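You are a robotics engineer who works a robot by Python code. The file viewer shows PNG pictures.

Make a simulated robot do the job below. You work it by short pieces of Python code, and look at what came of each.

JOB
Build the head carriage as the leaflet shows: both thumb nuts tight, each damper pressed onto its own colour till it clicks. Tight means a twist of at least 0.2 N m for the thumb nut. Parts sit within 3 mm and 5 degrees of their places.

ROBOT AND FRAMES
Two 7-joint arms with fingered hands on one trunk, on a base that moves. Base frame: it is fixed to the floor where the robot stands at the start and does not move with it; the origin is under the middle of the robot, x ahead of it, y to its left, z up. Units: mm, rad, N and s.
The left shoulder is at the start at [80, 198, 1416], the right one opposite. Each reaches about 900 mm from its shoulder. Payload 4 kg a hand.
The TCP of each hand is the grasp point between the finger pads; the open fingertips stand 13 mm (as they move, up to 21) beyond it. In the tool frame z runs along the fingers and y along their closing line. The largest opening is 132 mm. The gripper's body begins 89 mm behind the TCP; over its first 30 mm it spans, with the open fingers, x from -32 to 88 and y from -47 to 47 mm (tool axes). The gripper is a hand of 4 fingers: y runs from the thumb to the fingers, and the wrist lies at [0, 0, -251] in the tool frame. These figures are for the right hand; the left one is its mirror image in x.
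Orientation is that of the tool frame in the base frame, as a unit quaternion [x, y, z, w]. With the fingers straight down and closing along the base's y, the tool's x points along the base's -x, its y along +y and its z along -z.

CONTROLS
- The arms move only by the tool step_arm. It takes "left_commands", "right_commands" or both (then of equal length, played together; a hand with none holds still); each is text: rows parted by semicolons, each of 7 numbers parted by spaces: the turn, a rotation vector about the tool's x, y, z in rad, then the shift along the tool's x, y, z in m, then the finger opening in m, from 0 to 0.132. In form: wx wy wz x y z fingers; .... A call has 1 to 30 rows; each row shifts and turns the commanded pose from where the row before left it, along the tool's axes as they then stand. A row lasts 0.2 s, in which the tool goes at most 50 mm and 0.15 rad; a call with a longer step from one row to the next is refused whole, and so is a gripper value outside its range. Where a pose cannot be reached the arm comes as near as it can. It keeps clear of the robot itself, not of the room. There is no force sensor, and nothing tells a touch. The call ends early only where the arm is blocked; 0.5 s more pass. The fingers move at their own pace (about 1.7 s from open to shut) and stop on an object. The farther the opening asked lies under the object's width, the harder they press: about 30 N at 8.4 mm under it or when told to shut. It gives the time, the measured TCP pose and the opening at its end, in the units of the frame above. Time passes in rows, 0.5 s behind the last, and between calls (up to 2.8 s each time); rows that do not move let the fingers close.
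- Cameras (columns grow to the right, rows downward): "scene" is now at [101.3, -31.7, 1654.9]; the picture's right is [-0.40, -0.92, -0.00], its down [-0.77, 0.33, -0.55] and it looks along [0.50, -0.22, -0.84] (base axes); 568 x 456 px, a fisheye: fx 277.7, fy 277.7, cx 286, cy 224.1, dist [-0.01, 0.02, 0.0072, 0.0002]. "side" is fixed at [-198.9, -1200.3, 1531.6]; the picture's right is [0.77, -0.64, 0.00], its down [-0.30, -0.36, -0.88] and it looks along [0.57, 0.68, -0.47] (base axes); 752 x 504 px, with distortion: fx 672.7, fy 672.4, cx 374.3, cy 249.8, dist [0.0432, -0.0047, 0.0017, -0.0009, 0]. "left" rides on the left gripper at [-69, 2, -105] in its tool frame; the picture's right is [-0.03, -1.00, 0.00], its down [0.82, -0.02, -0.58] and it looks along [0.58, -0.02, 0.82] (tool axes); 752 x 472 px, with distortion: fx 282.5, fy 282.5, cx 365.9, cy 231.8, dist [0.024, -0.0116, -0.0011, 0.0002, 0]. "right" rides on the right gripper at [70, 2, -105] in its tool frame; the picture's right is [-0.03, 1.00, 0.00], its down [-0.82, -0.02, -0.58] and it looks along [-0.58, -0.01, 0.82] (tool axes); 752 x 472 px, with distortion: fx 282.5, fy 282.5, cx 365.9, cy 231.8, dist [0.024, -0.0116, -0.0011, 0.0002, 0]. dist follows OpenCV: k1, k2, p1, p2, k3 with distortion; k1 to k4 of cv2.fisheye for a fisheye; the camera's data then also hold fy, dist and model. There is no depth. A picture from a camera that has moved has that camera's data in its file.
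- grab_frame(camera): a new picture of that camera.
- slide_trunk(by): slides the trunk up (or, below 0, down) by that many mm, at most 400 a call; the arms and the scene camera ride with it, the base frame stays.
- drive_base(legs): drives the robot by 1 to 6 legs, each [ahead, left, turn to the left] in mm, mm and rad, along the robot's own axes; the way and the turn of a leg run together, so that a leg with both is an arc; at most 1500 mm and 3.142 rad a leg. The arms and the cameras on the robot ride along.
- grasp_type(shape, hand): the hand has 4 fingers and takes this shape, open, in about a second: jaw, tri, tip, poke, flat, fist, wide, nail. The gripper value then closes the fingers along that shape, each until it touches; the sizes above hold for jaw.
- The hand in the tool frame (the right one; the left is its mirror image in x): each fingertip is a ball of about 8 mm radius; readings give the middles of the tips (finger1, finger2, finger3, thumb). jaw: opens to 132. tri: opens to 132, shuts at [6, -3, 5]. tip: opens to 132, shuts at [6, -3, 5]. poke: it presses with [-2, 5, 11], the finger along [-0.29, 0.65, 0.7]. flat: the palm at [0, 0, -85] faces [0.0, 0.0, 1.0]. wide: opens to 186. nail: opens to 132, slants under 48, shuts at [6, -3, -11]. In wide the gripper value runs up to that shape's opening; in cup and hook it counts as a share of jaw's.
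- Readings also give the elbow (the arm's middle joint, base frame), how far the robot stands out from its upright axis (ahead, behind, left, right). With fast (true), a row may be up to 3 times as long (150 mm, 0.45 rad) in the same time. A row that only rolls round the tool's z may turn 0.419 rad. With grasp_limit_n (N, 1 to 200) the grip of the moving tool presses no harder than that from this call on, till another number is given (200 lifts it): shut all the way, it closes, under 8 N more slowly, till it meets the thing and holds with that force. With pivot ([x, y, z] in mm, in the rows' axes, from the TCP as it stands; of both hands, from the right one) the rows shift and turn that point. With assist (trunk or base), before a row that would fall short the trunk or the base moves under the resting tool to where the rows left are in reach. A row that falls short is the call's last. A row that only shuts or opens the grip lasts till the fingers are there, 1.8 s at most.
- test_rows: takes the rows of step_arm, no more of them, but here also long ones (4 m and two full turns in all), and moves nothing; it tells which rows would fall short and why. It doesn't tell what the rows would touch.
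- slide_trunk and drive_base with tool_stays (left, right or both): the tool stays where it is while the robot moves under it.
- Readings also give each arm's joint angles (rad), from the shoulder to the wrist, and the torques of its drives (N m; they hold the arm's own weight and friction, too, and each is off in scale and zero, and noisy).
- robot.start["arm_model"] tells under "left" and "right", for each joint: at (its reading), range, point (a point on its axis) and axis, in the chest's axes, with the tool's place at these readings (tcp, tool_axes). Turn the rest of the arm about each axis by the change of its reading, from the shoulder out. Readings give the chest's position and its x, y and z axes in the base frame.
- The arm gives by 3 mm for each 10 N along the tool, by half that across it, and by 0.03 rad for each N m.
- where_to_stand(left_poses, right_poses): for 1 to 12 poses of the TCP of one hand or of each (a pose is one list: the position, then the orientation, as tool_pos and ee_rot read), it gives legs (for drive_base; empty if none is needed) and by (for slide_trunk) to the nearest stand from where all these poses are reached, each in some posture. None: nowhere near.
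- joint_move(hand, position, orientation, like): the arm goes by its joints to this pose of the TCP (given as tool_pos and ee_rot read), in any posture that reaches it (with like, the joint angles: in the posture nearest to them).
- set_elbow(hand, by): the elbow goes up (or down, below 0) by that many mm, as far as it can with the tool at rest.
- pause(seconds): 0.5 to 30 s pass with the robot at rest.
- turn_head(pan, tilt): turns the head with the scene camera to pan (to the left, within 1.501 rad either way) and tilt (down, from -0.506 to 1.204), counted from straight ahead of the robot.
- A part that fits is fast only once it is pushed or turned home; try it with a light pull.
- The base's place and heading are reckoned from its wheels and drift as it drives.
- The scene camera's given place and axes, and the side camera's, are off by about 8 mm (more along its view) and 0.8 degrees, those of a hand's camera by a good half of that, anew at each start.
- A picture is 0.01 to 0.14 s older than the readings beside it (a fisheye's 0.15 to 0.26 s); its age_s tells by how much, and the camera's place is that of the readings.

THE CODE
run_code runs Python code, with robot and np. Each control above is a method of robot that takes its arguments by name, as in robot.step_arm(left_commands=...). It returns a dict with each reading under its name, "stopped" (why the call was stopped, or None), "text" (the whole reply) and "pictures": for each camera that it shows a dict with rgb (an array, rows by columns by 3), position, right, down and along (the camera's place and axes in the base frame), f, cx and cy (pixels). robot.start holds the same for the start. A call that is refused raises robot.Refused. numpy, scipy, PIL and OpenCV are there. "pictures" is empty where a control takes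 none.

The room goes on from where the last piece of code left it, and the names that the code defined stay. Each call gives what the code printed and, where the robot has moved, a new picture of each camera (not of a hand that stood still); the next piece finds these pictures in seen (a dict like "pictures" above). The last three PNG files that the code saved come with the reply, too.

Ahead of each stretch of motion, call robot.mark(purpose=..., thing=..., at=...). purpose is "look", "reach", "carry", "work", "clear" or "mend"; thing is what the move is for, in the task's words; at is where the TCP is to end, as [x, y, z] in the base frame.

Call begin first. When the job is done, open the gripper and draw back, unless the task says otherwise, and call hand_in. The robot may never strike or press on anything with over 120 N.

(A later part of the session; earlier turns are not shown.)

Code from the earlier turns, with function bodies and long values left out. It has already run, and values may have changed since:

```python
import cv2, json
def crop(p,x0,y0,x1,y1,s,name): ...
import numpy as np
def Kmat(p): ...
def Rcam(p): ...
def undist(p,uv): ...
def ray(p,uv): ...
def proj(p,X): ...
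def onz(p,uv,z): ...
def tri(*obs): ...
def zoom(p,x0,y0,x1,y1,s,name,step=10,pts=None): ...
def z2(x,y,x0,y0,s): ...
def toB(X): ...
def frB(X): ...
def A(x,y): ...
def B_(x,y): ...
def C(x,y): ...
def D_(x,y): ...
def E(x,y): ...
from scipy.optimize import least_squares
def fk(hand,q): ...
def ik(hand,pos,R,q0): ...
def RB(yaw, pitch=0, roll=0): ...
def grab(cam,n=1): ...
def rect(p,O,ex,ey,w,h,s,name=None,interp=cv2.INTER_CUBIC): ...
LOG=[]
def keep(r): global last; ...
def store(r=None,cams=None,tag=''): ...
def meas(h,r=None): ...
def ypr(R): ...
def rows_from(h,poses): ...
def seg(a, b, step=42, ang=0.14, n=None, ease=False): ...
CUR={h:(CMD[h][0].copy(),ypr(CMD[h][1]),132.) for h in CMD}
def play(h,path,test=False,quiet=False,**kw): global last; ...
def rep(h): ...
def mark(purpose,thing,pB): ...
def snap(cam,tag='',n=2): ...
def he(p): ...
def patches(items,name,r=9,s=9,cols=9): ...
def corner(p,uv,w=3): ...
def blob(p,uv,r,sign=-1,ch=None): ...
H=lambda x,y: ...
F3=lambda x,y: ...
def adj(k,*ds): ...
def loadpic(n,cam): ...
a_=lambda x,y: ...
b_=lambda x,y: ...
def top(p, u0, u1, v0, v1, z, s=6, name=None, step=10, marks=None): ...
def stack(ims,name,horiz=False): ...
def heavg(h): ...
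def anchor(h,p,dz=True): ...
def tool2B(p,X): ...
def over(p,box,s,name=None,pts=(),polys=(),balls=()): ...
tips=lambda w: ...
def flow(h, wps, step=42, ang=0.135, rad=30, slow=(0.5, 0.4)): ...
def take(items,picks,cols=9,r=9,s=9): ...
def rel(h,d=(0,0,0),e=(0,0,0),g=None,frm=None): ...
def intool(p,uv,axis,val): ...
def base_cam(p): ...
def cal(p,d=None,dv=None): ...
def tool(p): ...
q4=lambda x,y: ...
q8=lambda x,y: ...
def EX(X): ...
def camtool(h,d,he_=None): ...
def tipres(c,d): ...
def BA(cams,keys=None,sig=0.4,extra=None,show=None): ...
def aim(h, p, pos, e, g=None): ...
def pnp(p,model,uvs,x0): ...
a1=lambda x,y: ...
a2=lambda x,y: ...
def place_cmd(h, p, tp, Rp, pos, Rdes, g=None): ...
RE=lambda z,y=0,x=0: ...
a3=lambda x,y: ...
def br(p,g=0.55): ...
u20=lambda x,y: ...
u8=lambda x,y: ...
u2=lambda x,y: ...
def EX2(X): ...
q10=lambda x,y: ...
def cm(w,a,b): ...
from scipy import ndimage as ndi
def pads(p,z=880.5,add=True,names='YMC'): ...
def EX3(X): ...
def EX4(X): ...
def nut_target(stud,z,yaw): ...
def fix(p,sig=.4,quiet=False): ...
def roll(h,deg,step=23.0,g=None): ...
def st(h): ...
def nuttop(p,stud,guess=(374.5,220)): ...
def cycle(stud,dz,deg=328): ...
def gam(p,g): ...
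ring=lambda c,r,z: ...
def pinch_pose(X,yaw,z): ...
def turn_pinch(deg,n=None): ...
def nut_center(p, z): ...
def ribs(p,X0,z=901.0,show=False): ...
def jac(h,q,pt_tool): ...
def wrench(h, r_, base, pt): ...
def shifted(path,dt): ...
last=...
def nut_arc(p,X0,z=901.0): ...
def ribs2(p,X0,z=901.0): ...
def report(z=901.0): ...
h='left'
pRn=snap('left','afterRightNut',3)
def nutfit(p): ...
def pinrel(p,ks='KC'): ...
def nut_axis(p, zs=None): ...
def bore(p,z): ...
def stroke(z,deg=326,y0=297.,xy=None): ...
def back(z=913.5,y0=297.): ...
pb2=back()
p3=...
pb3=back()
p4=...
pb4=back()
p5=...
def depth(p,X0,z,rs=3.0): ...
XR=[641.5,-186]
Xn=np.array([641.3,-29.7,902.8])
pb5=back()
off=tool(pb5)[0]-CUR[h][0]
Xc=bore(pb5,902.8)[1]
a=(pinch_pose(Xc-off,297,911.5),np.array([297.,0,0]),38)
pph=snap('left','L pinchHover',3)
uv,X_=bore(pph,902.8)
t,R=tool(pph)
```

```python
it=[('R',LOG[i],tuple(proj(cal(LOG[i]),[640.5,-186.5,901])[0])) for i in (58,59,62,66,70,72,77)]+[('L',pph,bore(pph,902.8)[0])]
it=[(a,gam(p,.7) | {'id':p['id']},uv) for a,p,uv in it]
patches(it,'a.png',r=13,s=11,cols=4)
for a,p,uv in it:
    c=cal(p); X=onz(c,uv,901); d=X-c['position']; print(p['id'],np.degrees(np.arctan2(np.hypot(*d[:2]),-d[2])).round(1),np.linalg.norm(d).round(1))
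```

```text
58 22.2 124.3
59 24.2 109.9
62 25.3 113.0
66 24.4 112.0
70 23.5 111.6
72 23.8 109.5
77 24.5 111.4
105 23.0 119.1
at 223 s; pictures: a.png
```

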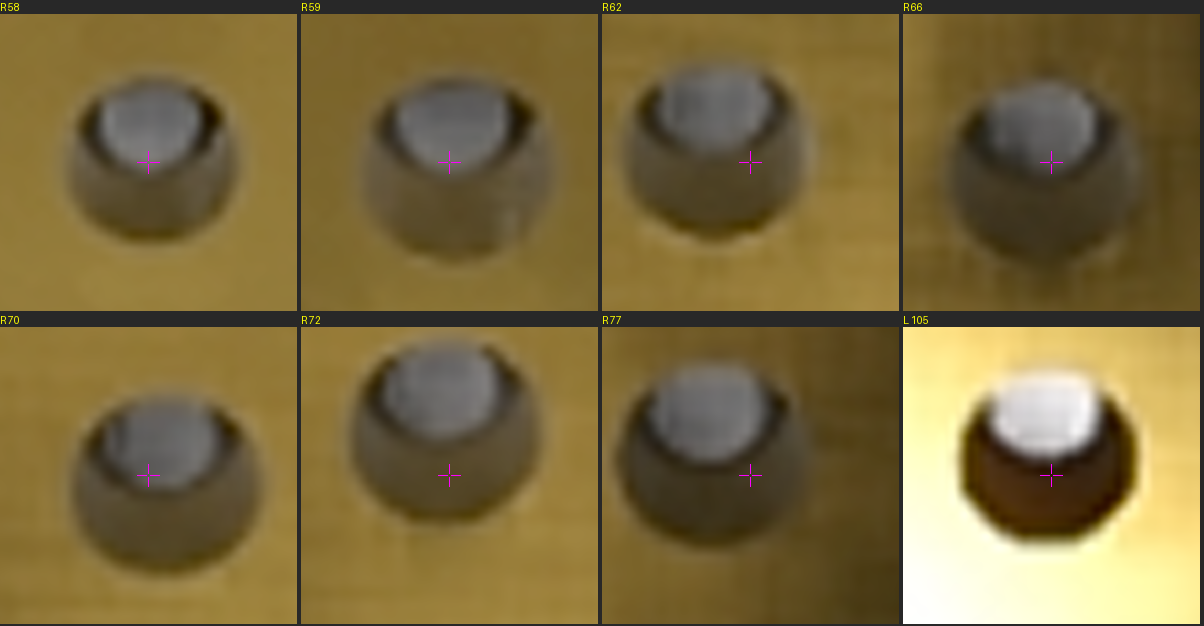

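```python
base=np.array([-0.3,13.0,11.0,7.0,0.1,0.05,-0.08])
mark('work','left thumb nut',CUR[h][0]+[0,0,-7])
a=rel(h,(0,0,-7)); s=(a[0],a[1],0)
play(h,seg(CUR[h],a,n=2,ease=True)+[s,s,s],quiet=True)
q0=report(902.3)
play(h,turn_pinch(-52,7),quiet=True); q1=report(902.2)
stack([over(q,(296,110,456,260),4) for q in (q0,q1)],'a.png',horiz=True)
```

```text
t 225.1 pos [633.6 -13.4 904.3] dz -0.2 yawerr -0.12 j7 2.806 tq [-0.39, 13.25, 10.39, 7.5, 0.16, 0.05, -0.07] w 15.9 
   tips [[-18.6, 22.0, 6.3], [17.2, 6.7, 5.6], [17.3, -7.9, 5.6], [-19.2, -20.2, 5.0]]
   yaw -63.0 rib 12.0 (mag 79) nut [641.5  -30.86 902.3 ] in tool [-18.55  -0.68   1.77] F [-0.07 -0.18 -0.62] cw twist -0.01
t 227.2 pos [648.73 -14.23 903.5 ] dz -1.0 yawerr 0.26 j7 1.934 tq [-0.32, 14.4, 11.15, 6.94, 0.28, 0.11, -0.22] w 14.1 
   tips [[-17.9, 17.9, 3.9], [18.0, 2.9, 4.3], [17.8, -6.3, 4.0], [-17.8, -16.8, 3.5]]
   yaw -114.8 rib 9.3 (mag 74) nut [641.6  -30.48 902.2 ] in tool [-18.36   0.34   1.04] F [-0.4   0.51 -0.36] cw twist 0.15
at 227 s; pictures: scene, left, side, a.png
```

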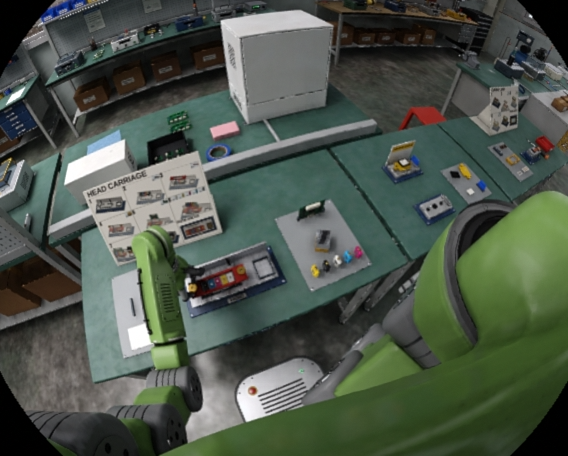

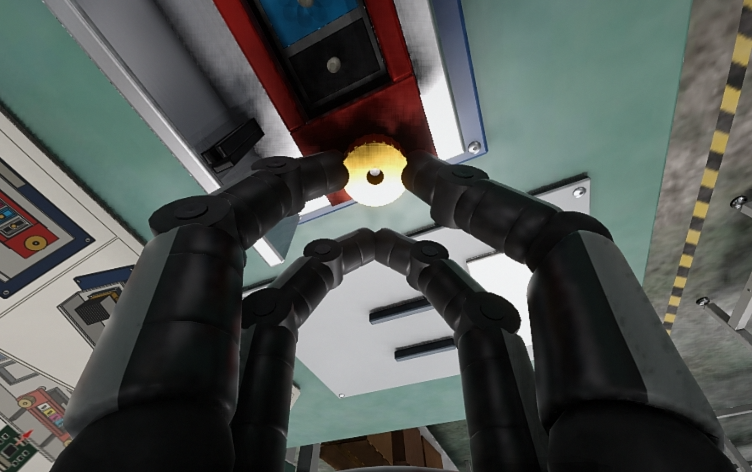

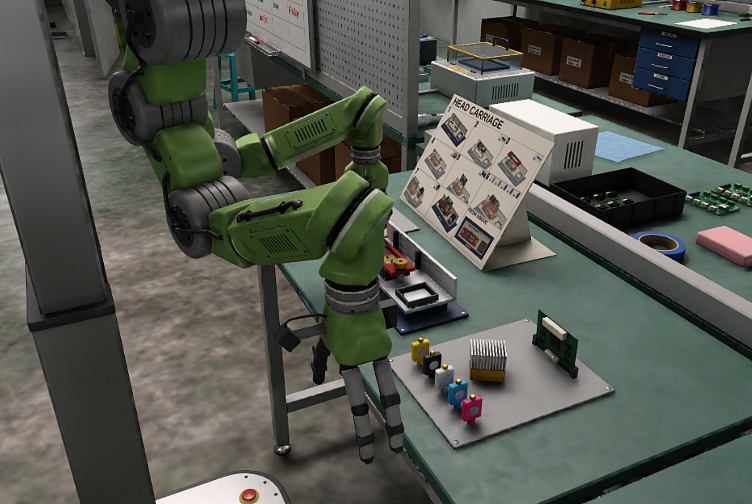

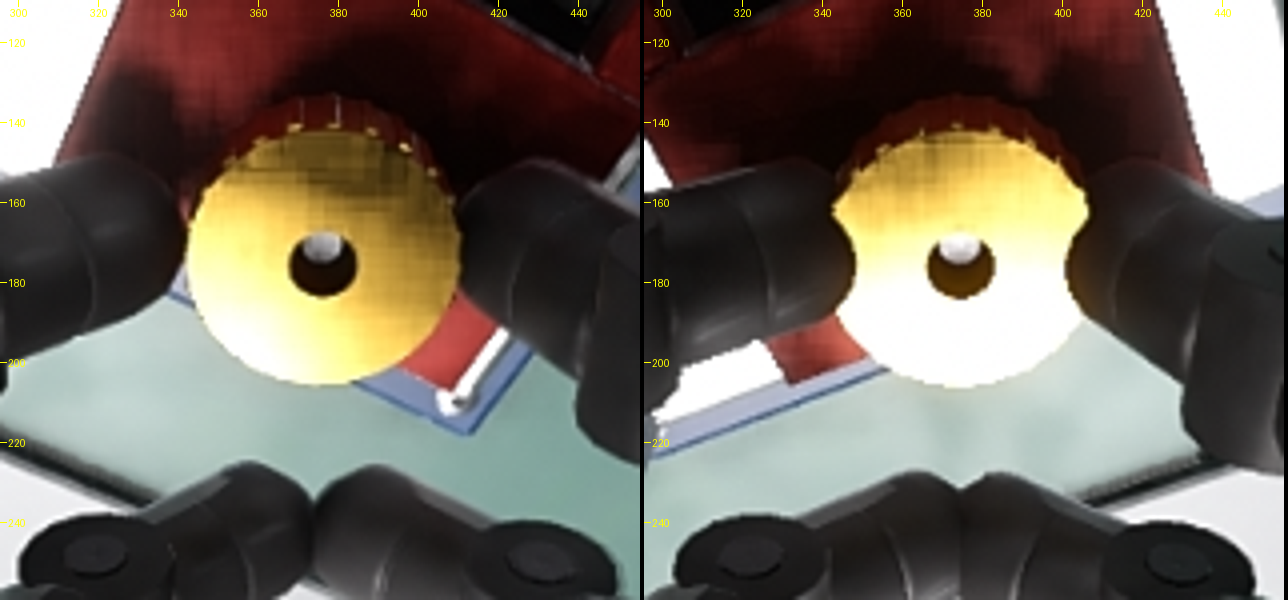

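```python
play(h,turn_pinch(-37.5,5),quiet=True); q2=report(902.1)
stack([over(q,(296,110,456,260),4) for q in (q1,q2)],'a.png',horiz=True)
```

```text
t 228.6 pos [657.94 -21.6  903.5 ] dz -1.0 yawerr 0.42 j7 1.316 tq [-0.9, 13.71, 12.03, 8.0, 0.24, 0.21, -0.24] w 14.1 
   tips [[-17.9, 17.9, 3.9], [18.0, 2.9, 4.3], [17.8, -6.3, 4.0], [-19.1, -16.1, 3.7]]
   yaw -152.1 rib 2.9 (mag 64) nut [642.43 -30.89 902.1 ] in tool [-18.33   0.37   1.03] F [-1.05 -0.5  -3.98] cw twist 0.15
at 229 s; pictures: scene, left, side, a.png
```

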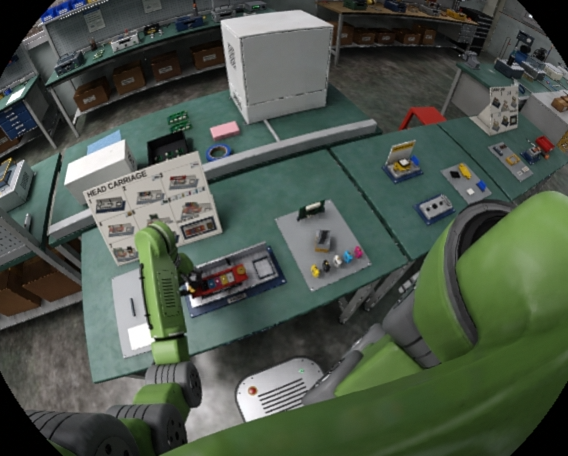

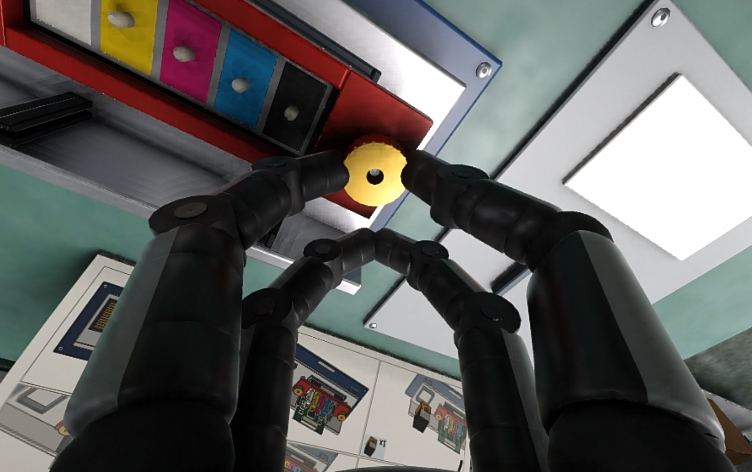

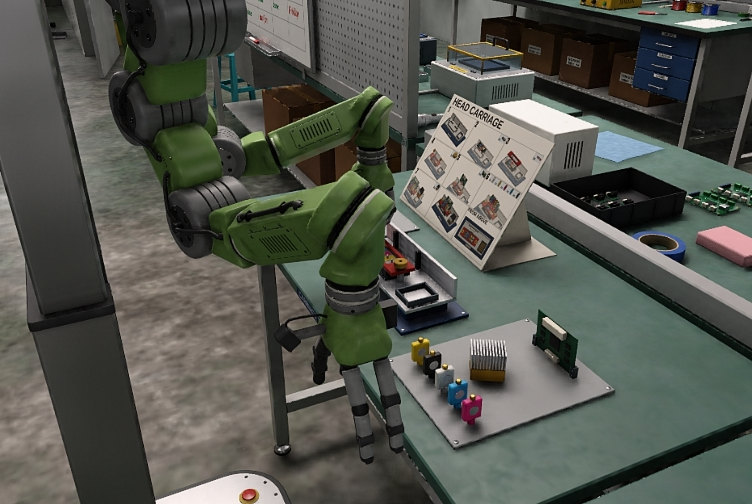

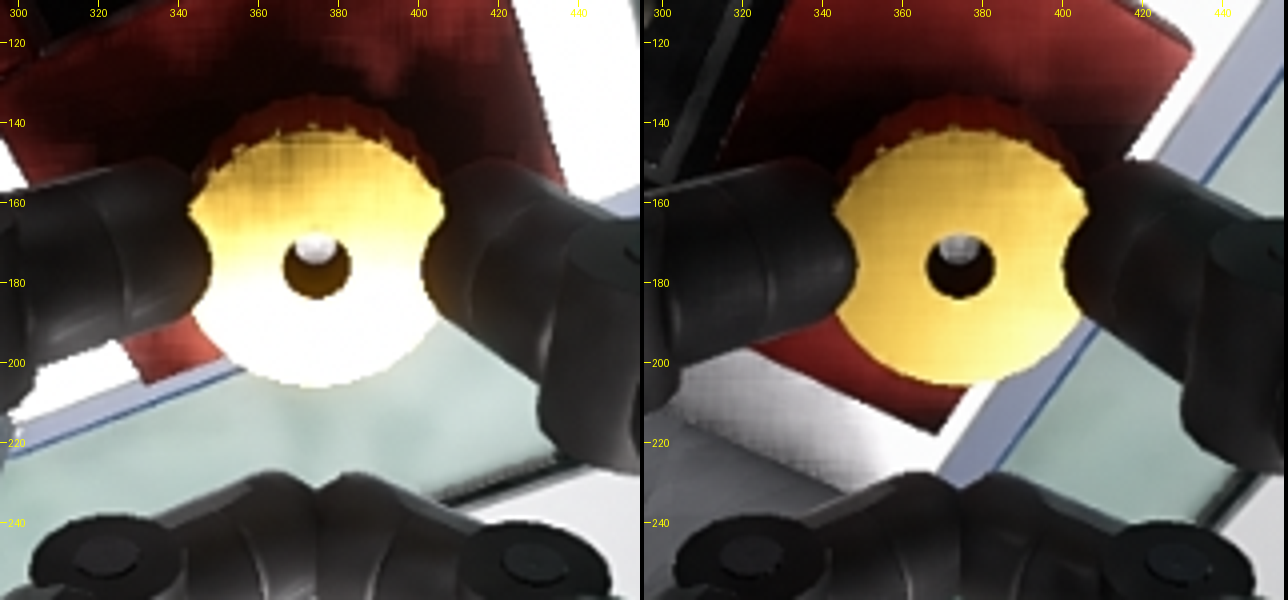

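```python
def ribstate(p,z=902.):
    a,m,X=ribs2(p,Xn,z); return a,ypr(tool(p)[1])[0]
prev=ribstate(q2); qs=[q2]
for k in range(6):
    if CUR[h][1][0]-37.5<-31: break
    play(h,turn_pinch(-37.5,5),quiet=True); q=report(901.8); qs.append(q); cur=ribstate(q)
    dh=(cur[1]-prev[1]+180)%360-180; slip=((cur[0]-prev[0])-dh+7.5)%15-7.5; print('   hand',round(dh,1),'slip mod 15',round(slip,1)); prev=cur
    if abs(slip)>3.5 or last['stopped'] or np.linalg.norm(meas(h)[0]-CUR[h][0])>4.5: break
stack([over(q,(316,120,436,240),4) for q in qs[-4:]],'a.png',horiz=True)
```

```text
t 230.1 pos [657.89 -33.41 903.6 ] dz -0.9 yawerr 0.13 j7 0.696 tq [-0.56, 14.35, 12.03, 7.91, 0.18, 0.47, -0.19] w 14.1 
   tips [[-17.9, 17.9, 3.9], [18.0, 2.9, 4.3], [17.8, -6.3, 4.0], [-17.6, -16.8, 4.0]]
   yaw 170.1 rib 11.9 (mag 51) nut [641.34 -30.48 901.8 ] in tool [-17.8    0.17   1.98] F [-2.48  0.14 -5.41] cw twist 0.11
   hand -37.8 slip mod 15 1.8
t 231.6 pos [653.12 -43.48 903.6 ] dz -0.9 yawerr 0.19 j7 0.082 tq [-0.03, 12.58, 11.53, 7.46, 0.13, 0.21, -0.22] w 14.0 
   tips [[-17.7, 15.8, 3.9], [18.0, 2.9, 4.3], [17.8, -6.3, 4.0], [-17.6, -16.8, 4.0]]
   yaw 132.7 rib 13.6 (mag 7) nut [642.36 -28.89 901.8 ] in tool [-18.57  -1.42   2.25] F [-1.55  0.94 -2.67] cw twist 0.16
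   hand -37.4 slip mod 15 -6.3
at 232 s; pictures: scene, left, side, a.png
```

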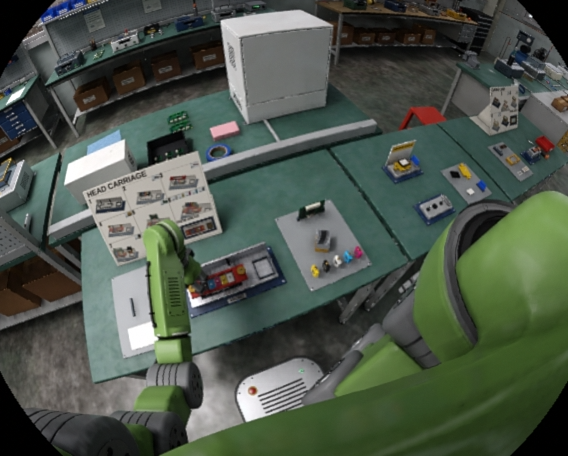

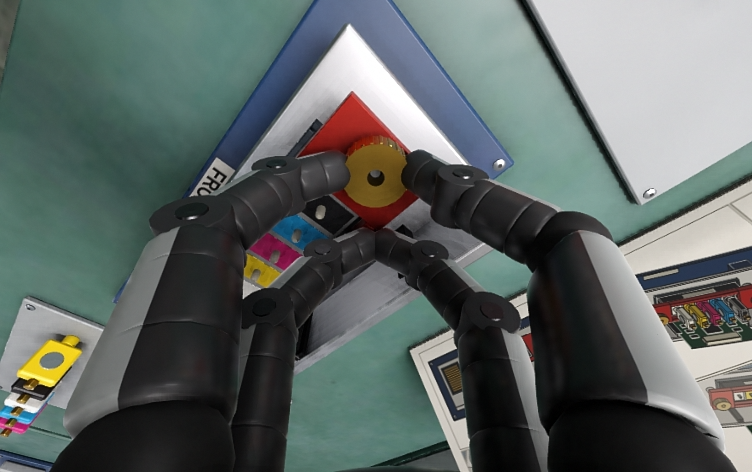

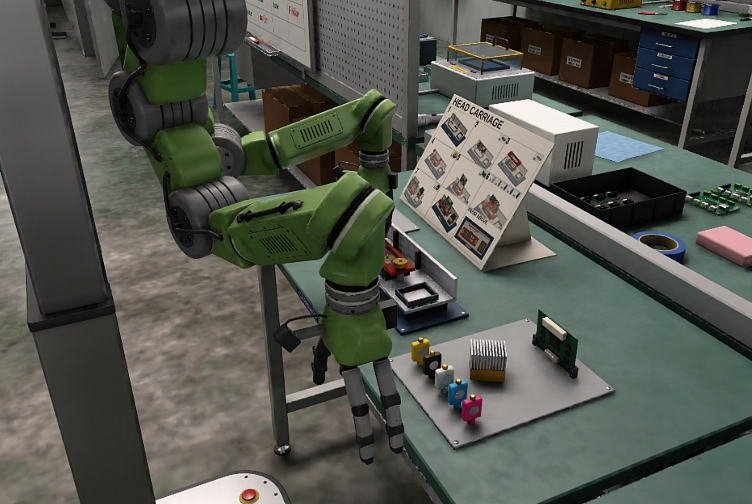

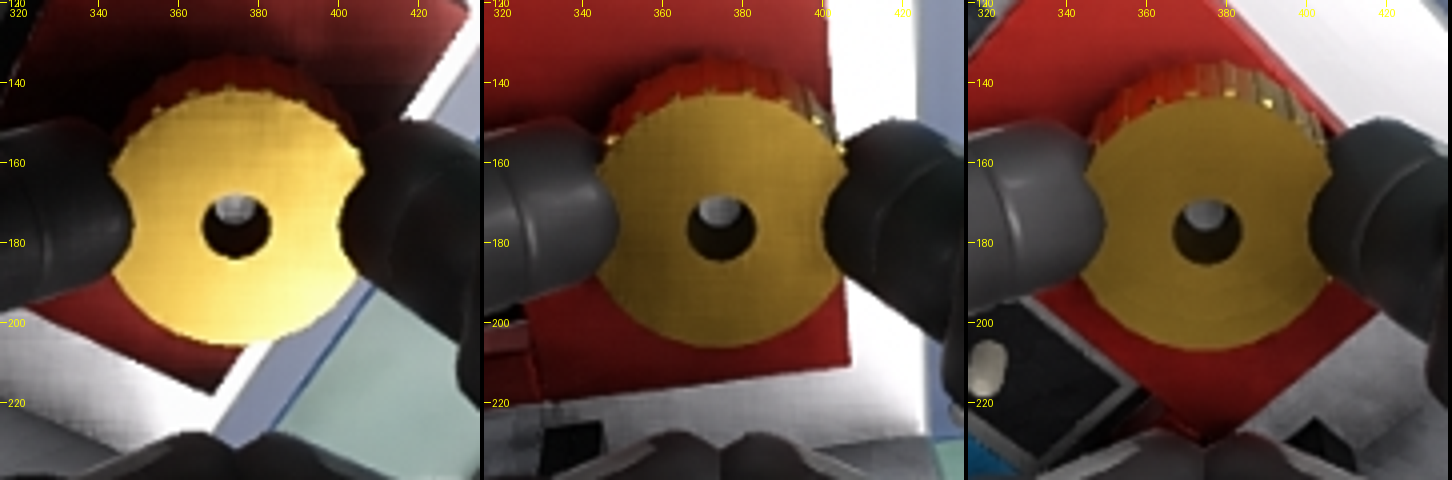

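```python
def borefit(p,z):
    c=cal(p); uv=blob(p,tuple(proj(c,[Xn[0],Xn[1],z])[0]),12,ch=[1,1,-1.6]) ; g=p['rgb'].astype(float); R_=g[...,0]; pts=[]
    uv=blob(p,uv,11,ch=[1,0,-.8])
    for a in np.radians(np.arange(-25,206,10)):
        rr=np.arange(2,14,.05); v=ndi.map_coordinates(R_,[uv[1]+rr*np.sin(a),uv[0]+rr*np.cos(a)],order=3)
        lo=np.percentile(v[(rr>3.5)&(rr<7)],10); hi=v[-20:].mean(); i=len(v)-1-np.argmax(v[::-1]<(lo+hi)/2); pts.append(np.array(uv)+rr[i]*np.array([np.cos(a),np.sin(a)]))
    Pw=np.array([onz(c,q,z)[:2] for q in pts])
    r=least_squares(lambda x:np.r_[np.linalg.norm(Pw-x[:2],axis=1)-x[2],(x[2]-3.3)*3],[Pw[:,0].mean(),Pw[:,1].mean(),3.3],loss='soft_l1',f_scale=.1); return np.r_[r.x[:2],z]
def ribs3(p,z=902.):
    c=cal(p); X=borefit(p,z); a0=np.arctan2(*(c['position']-X)[1::-1]); an=a0+np.radians(np.arange(-45,45,.5)); best=None
    for r0 in (12.7,13.0,13.3):
        rs=np.arange(r0,r0+.6,.1)
        Pn=np.stack([X[0]+rs[:,None]*np.cos(an),X[1]+rs[:,None]*np.sin(an),np.full((len(rs),len(an)),z)],-1).reshape(-1,3)
        U=proj(c,Pn).astype(np.float32); im=cv2.remap(p['rgb'],U[:,0].reshape(len(rs),-1),U[:,1].reshape(len(rs),-1),cv2.INTER_CUBIC).astype(float)
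        g=im[...,1]/(im[...,0]+5); g=g-ndi.uniform_filter1d(g,30,axis=1,mode='nearest'); f=(g*np.hanning(len(an))*np.exp(-24j*an)).sum()
        if best is None or abs(f)>abs(best): best=f
    return round((-np.degrees(np.angle(best))/24)%15,1),round(abs(best))
for q in [pph,q0,q1]+qs:
    a,m=ribs3(q); y=ypr(tool(q)[1])[0]; print(q['id'],round(y,1),a,m,'in hand',round((a-y)%15,1),depth(q,Xn,902))
def turnstep(deg=-37.5,n=5,z=901.5):
    play(h,turn_pinch(deg,n),quiet=True); st(h); p=snap('left','pinchturn',3); a,m=ribs3(p,z); y=ypr(tool(p)[1])[0]; w,s_,R=wrench('left',last,base,(-18,0,6))
    print('   yaw %.1f rib %.1f (mag %d) in hand %.1f'%(y,a,m,(a-y)%15),'F',w[:3]@R,'cw twist %.2f'%-w[5],depth(p,Xn,z)); return p,(a-y)%15
prev=(ribs3(qs[-1])[0]-ypr(tool(qs[-1])[1])[0])%15
for k in range(4):
    q,cur=turnstep(); qs.append(q); slip=(cur-prev+7.5)%15-7.5; prev=cur
    if abs(slip)>3.5 or last['stopped'] or np.linalg.norm(meas(h)[0]-CUR[h][0])>4.5: break
stack([over(q,(316,120,436,240),4) for q in qs[-4:]],'a.png',horiz=True)
```

```text
105 -63.0 10.4 66 in hand 13.4 (np.float64(7.85), 181, np.float64(3.31))
106 -63.0 10.3 66 in hand 13.3 (np.float64(7.75), 115, np.float64(3.3))
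107 -114.8 9.3 53 in hand 4.1 (np.float64(7.55), 190, np.float64(3.27))
108 -152.1 3.0 46 in hand 5.1 (np.float64(7.6), 120, np.float64(3.29))
109 170.1 11.6 34 in hand 6.5 (np.float64(7.35), 82, np.float64(3.34))
110 132.7 6.0 26 in hand 8.3 (np.float64(7.35), 87, np.float64(3.34))
t 233.1 pos [641.36 -47.87 902.6 ] dz -1.9 yawerr 0.13 j7 -0.55 tq [0.06, 12.85, 12.28, 7.11, 0.03, 0.2, -0.22] w 14.2 
   tips [[-17.7, 15.8, 3.9], [18.0, 2.9, 4.3], [17.8, -6.3, 4.0], [-17.6, -16.8, 4.0]]
   yaw 95.2 rib 14.9 (mag 10) in hand 9.7 F [-0.98  1.72 -2.82] cw twist 0.17 (np.float64(7.25), 70, np.float64(3.3))
t 234.6 pos [630.21 -45.25 902.1 ] dz -2.4 yawerr 0.16 j7 -1.206 tq [-0.07, 11.5, 13.46, 7.83, -0.01, 0.31, -0.24] w 14.2 
   tips [[-17.7, 15.8, 3.9], [18.0, 2.9, 4.3], [17.8, -6.3, 4.0], [-17.6, -16.8, 4.0]]
   yaw 57.7 rib 7.9 (mag 15) in hand 10.2 F [ 0.85  3.96 -6.  ] cw twist 0.23 (np.float64(7.4), 85, np.float64(3.17))
t 236.3 pos [629.3  -32.56 903.3 ] dz -1.2 yawerr 0.34 j7 -1.859 tq [-3.2, 4.38, 9.57, 6.53, 1.28, 2.69, -0.28] w 13.7 
   tips [[-17.8, 14.1, 3.9], [18.0, 2.9, 4.3], [17.8, -6.3, 4.0], [-19.0, -16.1, 4.3]]
   yaw 20.3 rib 13.4 (mag 39) in hand 8.1 F [15.91  4.73 -7.71] cw twist 0.30 (np.float64(6.75), 43, np.float64(3.34))
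at 236 s; pictures: scene, left, side, a.png
```

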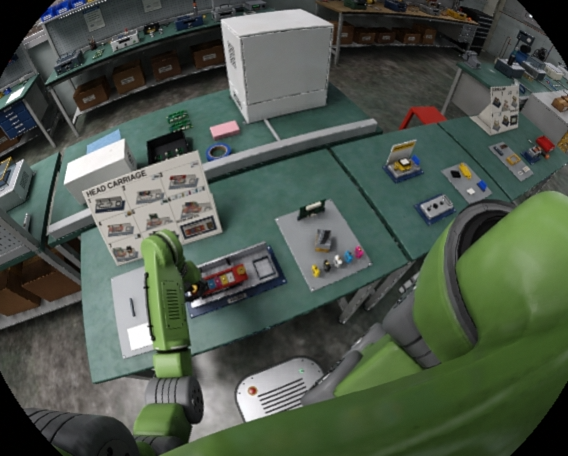

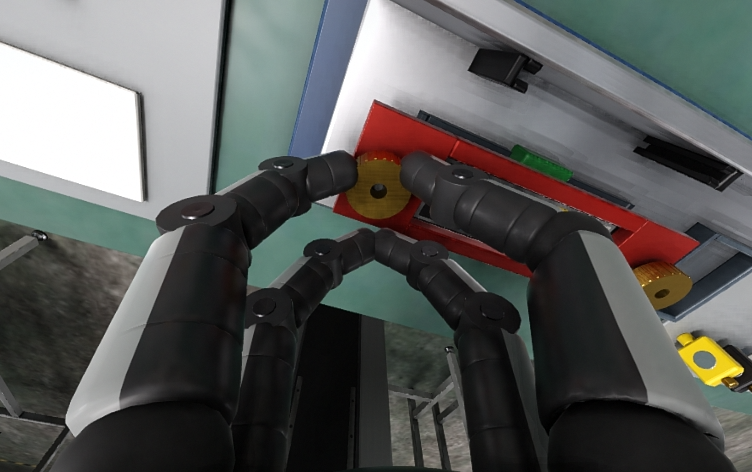

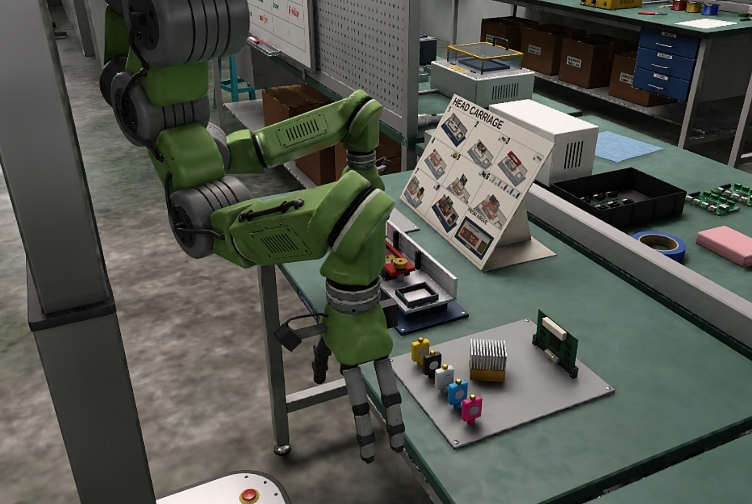

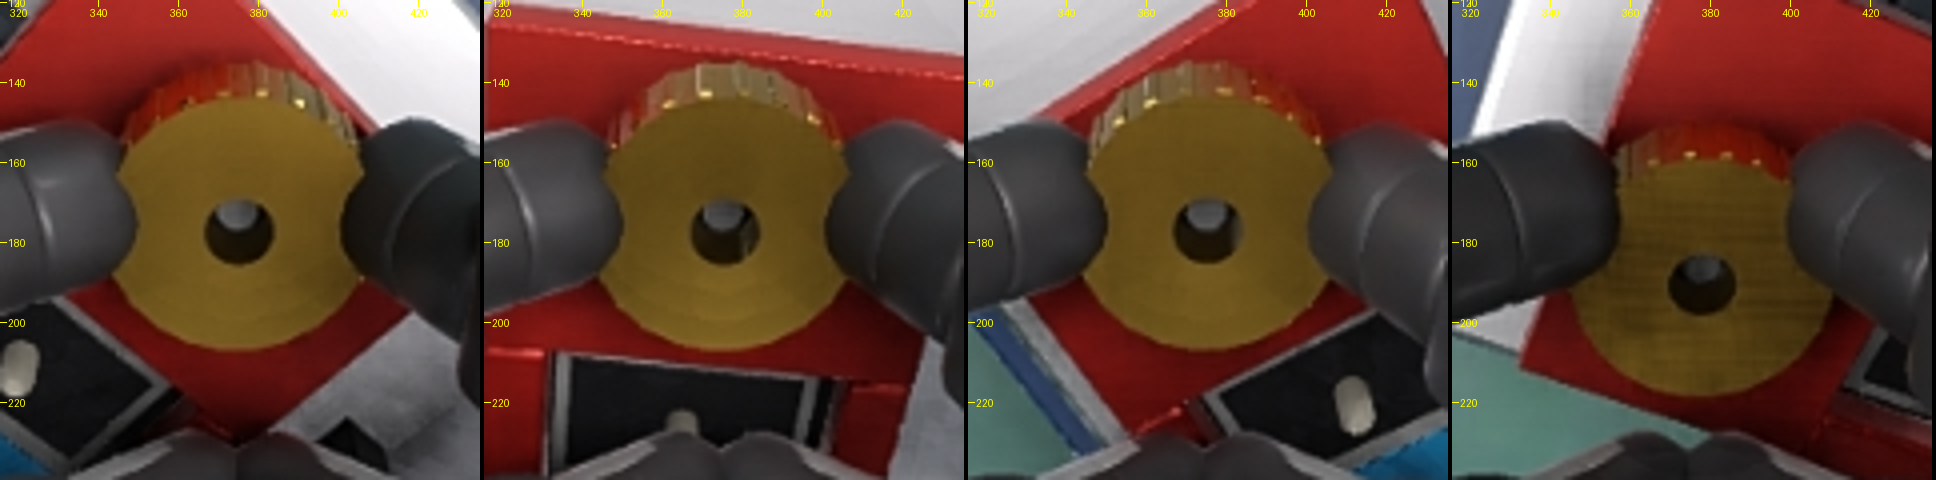

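```python
mark('work','left thumb nut',CUR[h][0]+[0,0,14])
a=rel(h,g=36); b=rel(h,(0,0,14.5),g=36)
play(h,[a,a]+seg(a,b,n=2)+[(b[0],b[1],4.5)]*2,quiet=True); st(h)
pt0=snap('left','L topHover',3); X=borefit(pt0,901.); t,R=tool(pt0); print('nut',X,'in tool',(X-t)@R,ribs3(pt0,901.),depth(pt0,Xn,901),'tool',t,'cmd',CUR[h])
over(pt0,(296,100,456,250),5,'a.png')
```

```text
t 239.7 pos [622.93 -36.23 918.4 ] dz -0.6 yawerr 0.11 j7 -1.909 tq [-0.57, 11.11, 12.49, 7.0, 0.11, 0.01, -0.04] w 4.4 
   tips [[-17.8, 7.9, 4.5], [18.4, 8.6, 5.6], [17.5, -9.4, 4.7], [-19.5, -9.7, 5.3]]
nut [634.3  -32.98 901.  ] in tool [-11.51  -0.54  17.46] (np.float64(14.7), 1) (np.float64(5.6), 1, np.float64(2.67)) tool [623.2  -36.41 918.4 ] cmd (array([623.95, -37.36, 919.  ]), array([20.,  0.,  0.]), 4.5)
at 240 s; pictures: scene, left, side, a.png
```

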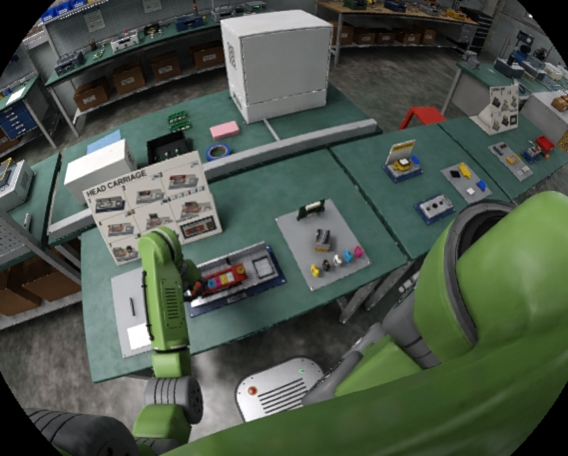

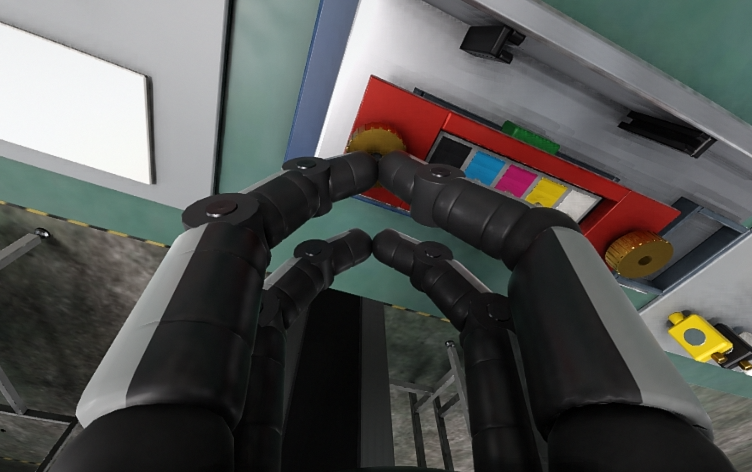

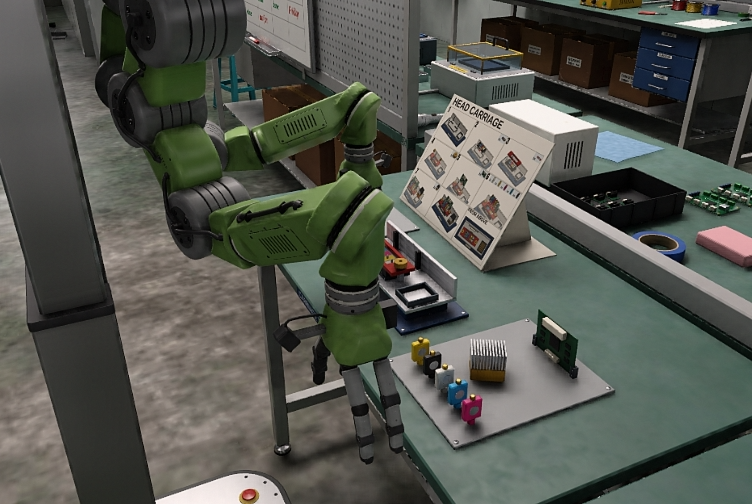

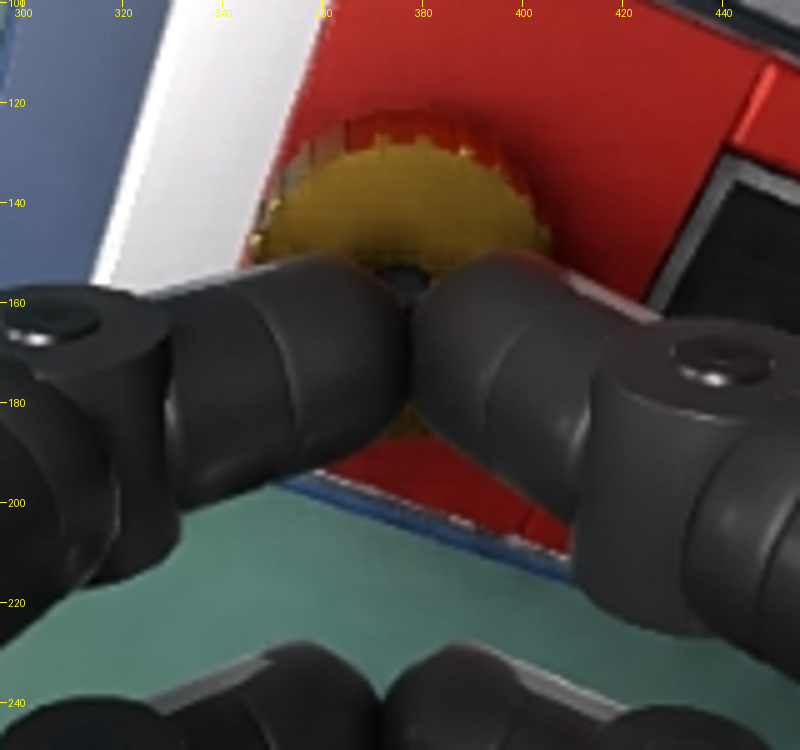

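```python
X=nut_arc(pt0,Xn,901.); t,R=tool(pt0); print(X,(X-t)@R, ribs2(pt0,Xn,901.)[:2])
base=np.array([-0.4,11.3,12.6,7.0,0.1,0.03,-0.07])
d=R@(np.r_[((X-t)@R)[:2]-np.array([-18.4,-0.5]),0]); print(d)
a=rel(h,(d[0],d[1],-3.5),g=9); b=rel(h,(d[0],d[1],-23),g=9)
mark('work','left thumb nut',[a[0][0],a[0][1],913.5])
play(h,[a,a]+seg(a,b,n=4),quiet=True); t1_=report(901.)
over(t1_,(296,100,456,250),5,'a.png')
```

```text
[640.86 -29.81 901.  ] [-18.76   0.18  17.5 ] (np.float64(11.662843027821186), np.float64(43.62510904345453))
[0.11 0.76 0.  ]
t 241.4 pos [626.92 -39.92 912.5 ] dz 16.5 yawerr -0.12 j7 -1.85 tq [3.3, -5.3, -4.05, -4.45, -1.37, -0.62, 0.02] w 12.3 
   tips [[-17.9, 5.2, 1.8], [17.4, 6.0, 1.6], [18.2, -5.9, 3.9], [-18.2, -7.5, 0.5]]
   yaw 19.9 rib 10.3 (mag 47) nut [644.18 -32.59 901.  ] in tool [-17.91   1.92  11.74] F [-3.03  7.   37.41] cw twist 0.04
at 241 s; pictures: scene, right, left, side, a.png
```

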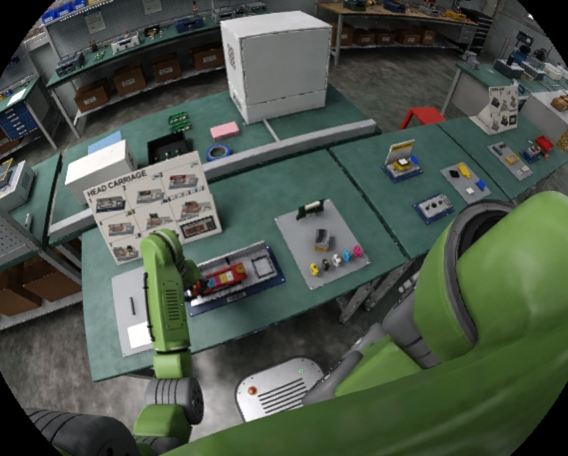

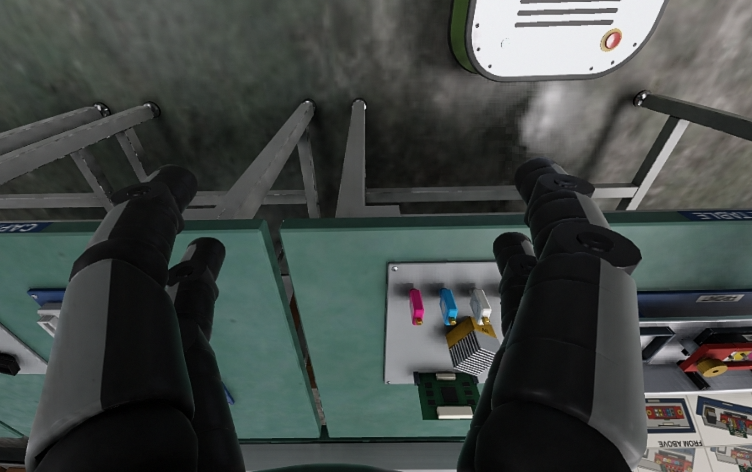

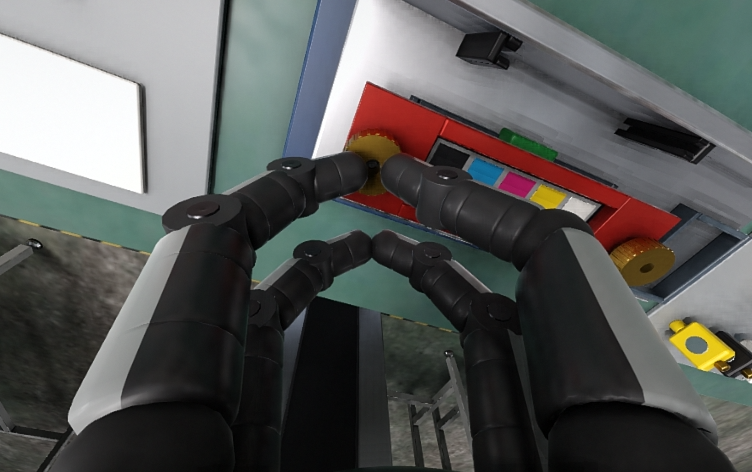

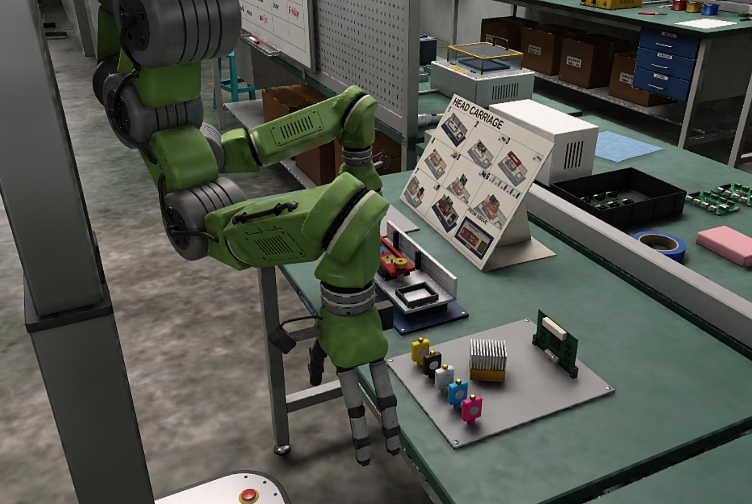

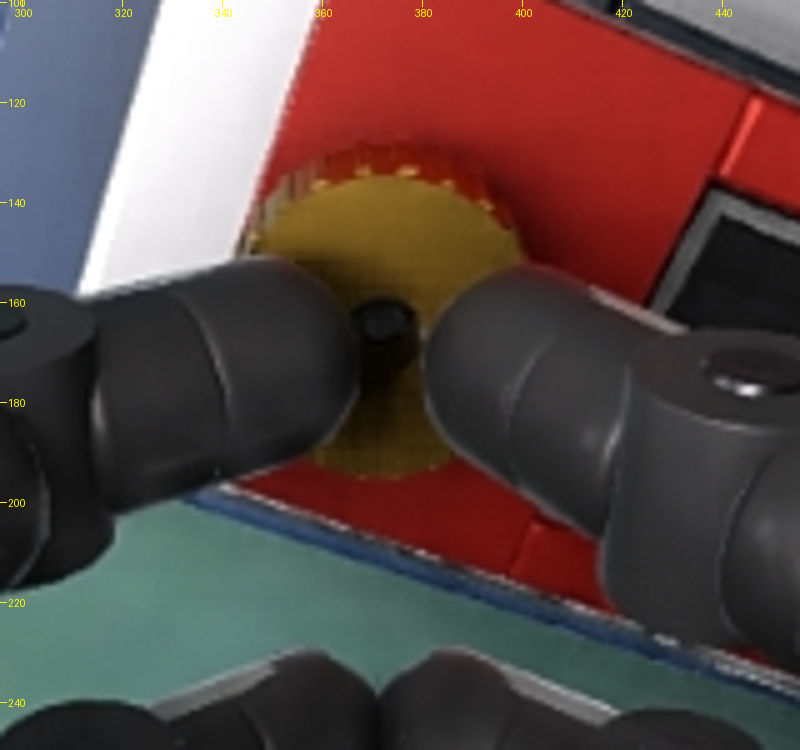

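```python
play(h,turn_pinch(-12,3),quiet=True); t2_=report(901.)
stack([over(q,(306,110,446,220),5) for q in (t1_,t2_)],'a.png',horiz=True)
```

```text
t 242.5 pos [627.19 -35.5  911.  ] dz 15.0 yawerr -0.27 j7 -2.068 tq [4.47, -6.8, -4.89, -4.3, -1.5, -0.71, 0.01] w 11.8 
   tips [[-17.9, 5.2, 1.8], [17.4, 6.0, 1.6], [18.2, -5.9, 3.9], [-18.2, -7.5, 0.5]]
   yaw 7.7 rib 13.8 (mag 57) nut [641.62 -29.55 901.  ] in tool [-14.82   4.66  11.01] F [-0.93  8.09 37.56] cw twist 0.07
at 242 s; pictures: scene, left, side, a.png
```

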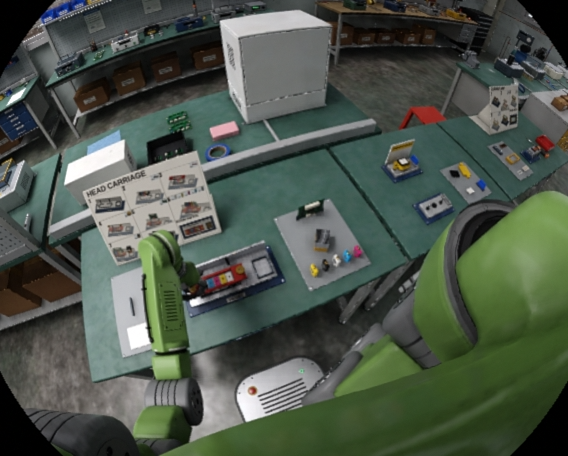

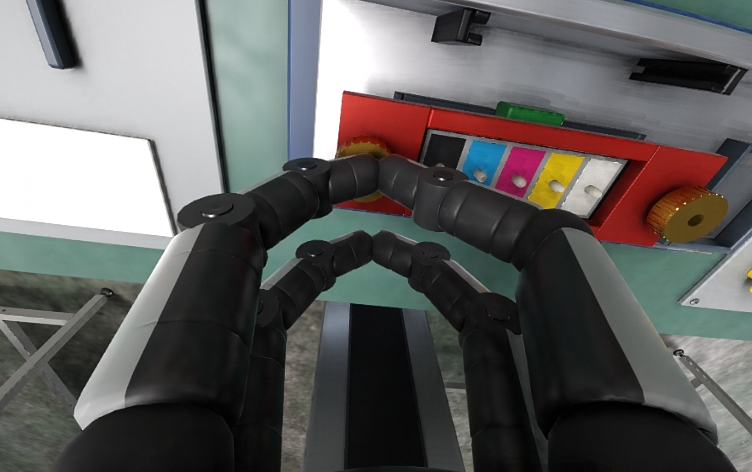

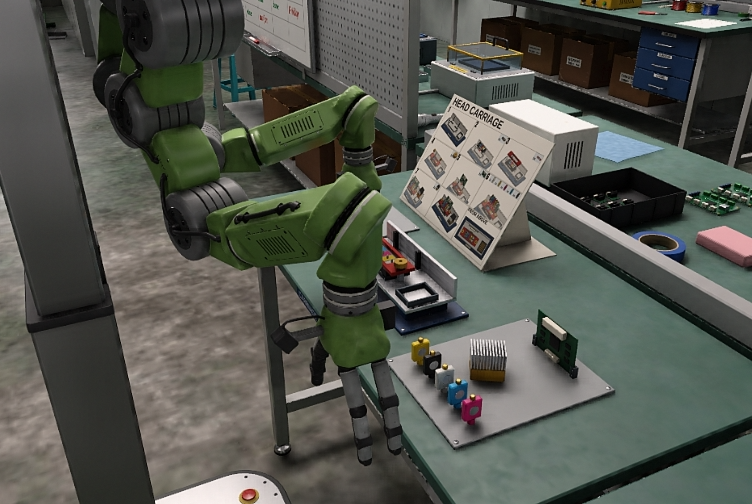

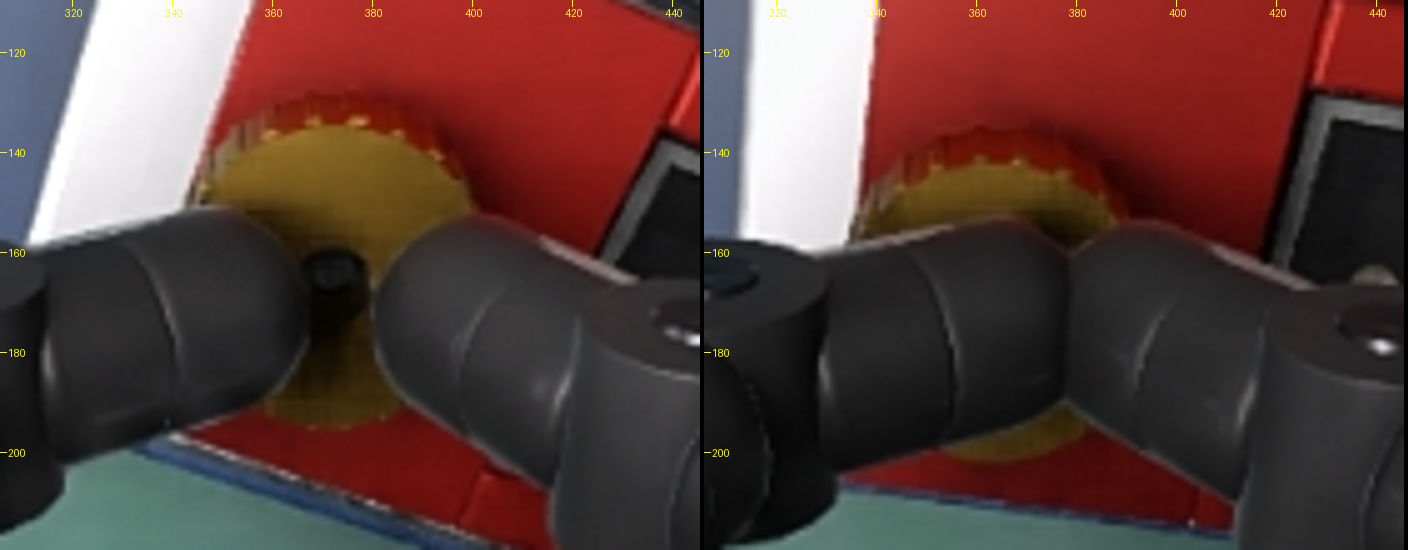

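```python
mark('mend','left thumb nut',CUR[h][0]+[0,0,22])
b=rel(h,(0,0,22),g=9); c_=rel(h,(0,0,22),g=12.5)
play(h,seg(CUR[h],b,n=3)+[c_,c_],quiet=True); st(h)
pt1=snap('left','L topHover2',3); X=nut_arc(pt1,Xn,901.); t,R=tool(pt1); print(X,(X-t)@R, ribs2(pt1,Xn,901.)[:2], borefit(pt1,901.),ribs3(pt1,901.),'tool',t,'cmd',CUR[h])
over(pt1,(296,100,456,250),5,'a.png')
```

```text
t 244.0 pos [622.34 -29.76 916.7 ] dz -1.3 yawerr 0.07 j7 -2.122 tq [-0.51, 11.11, 12.49, 7.05, 0.16, 0.0, -0.08] w 10.8 
   tips [[-17.8, 13.7, 5.8], [18.3, 14.6, 5.1], [17.6, -14.0, 5.8], [-19.2, -14.1, 6.6]]
[641.6 -28.8 901. ] [-19.    -1.1   16.43] (np.float64(10.516509697598291), np.float64(42.647394158066504)) [641.17 -29.81 901.  ] (np.float64(14.2), 48) tool [622.6  -30.34 917.4 ] cmd (array([623.14, -32.94, 918.  ]), array([8., 0., 0.]), 12.5)
at 244 s; pictures: scene, right, left, side, a.png
```

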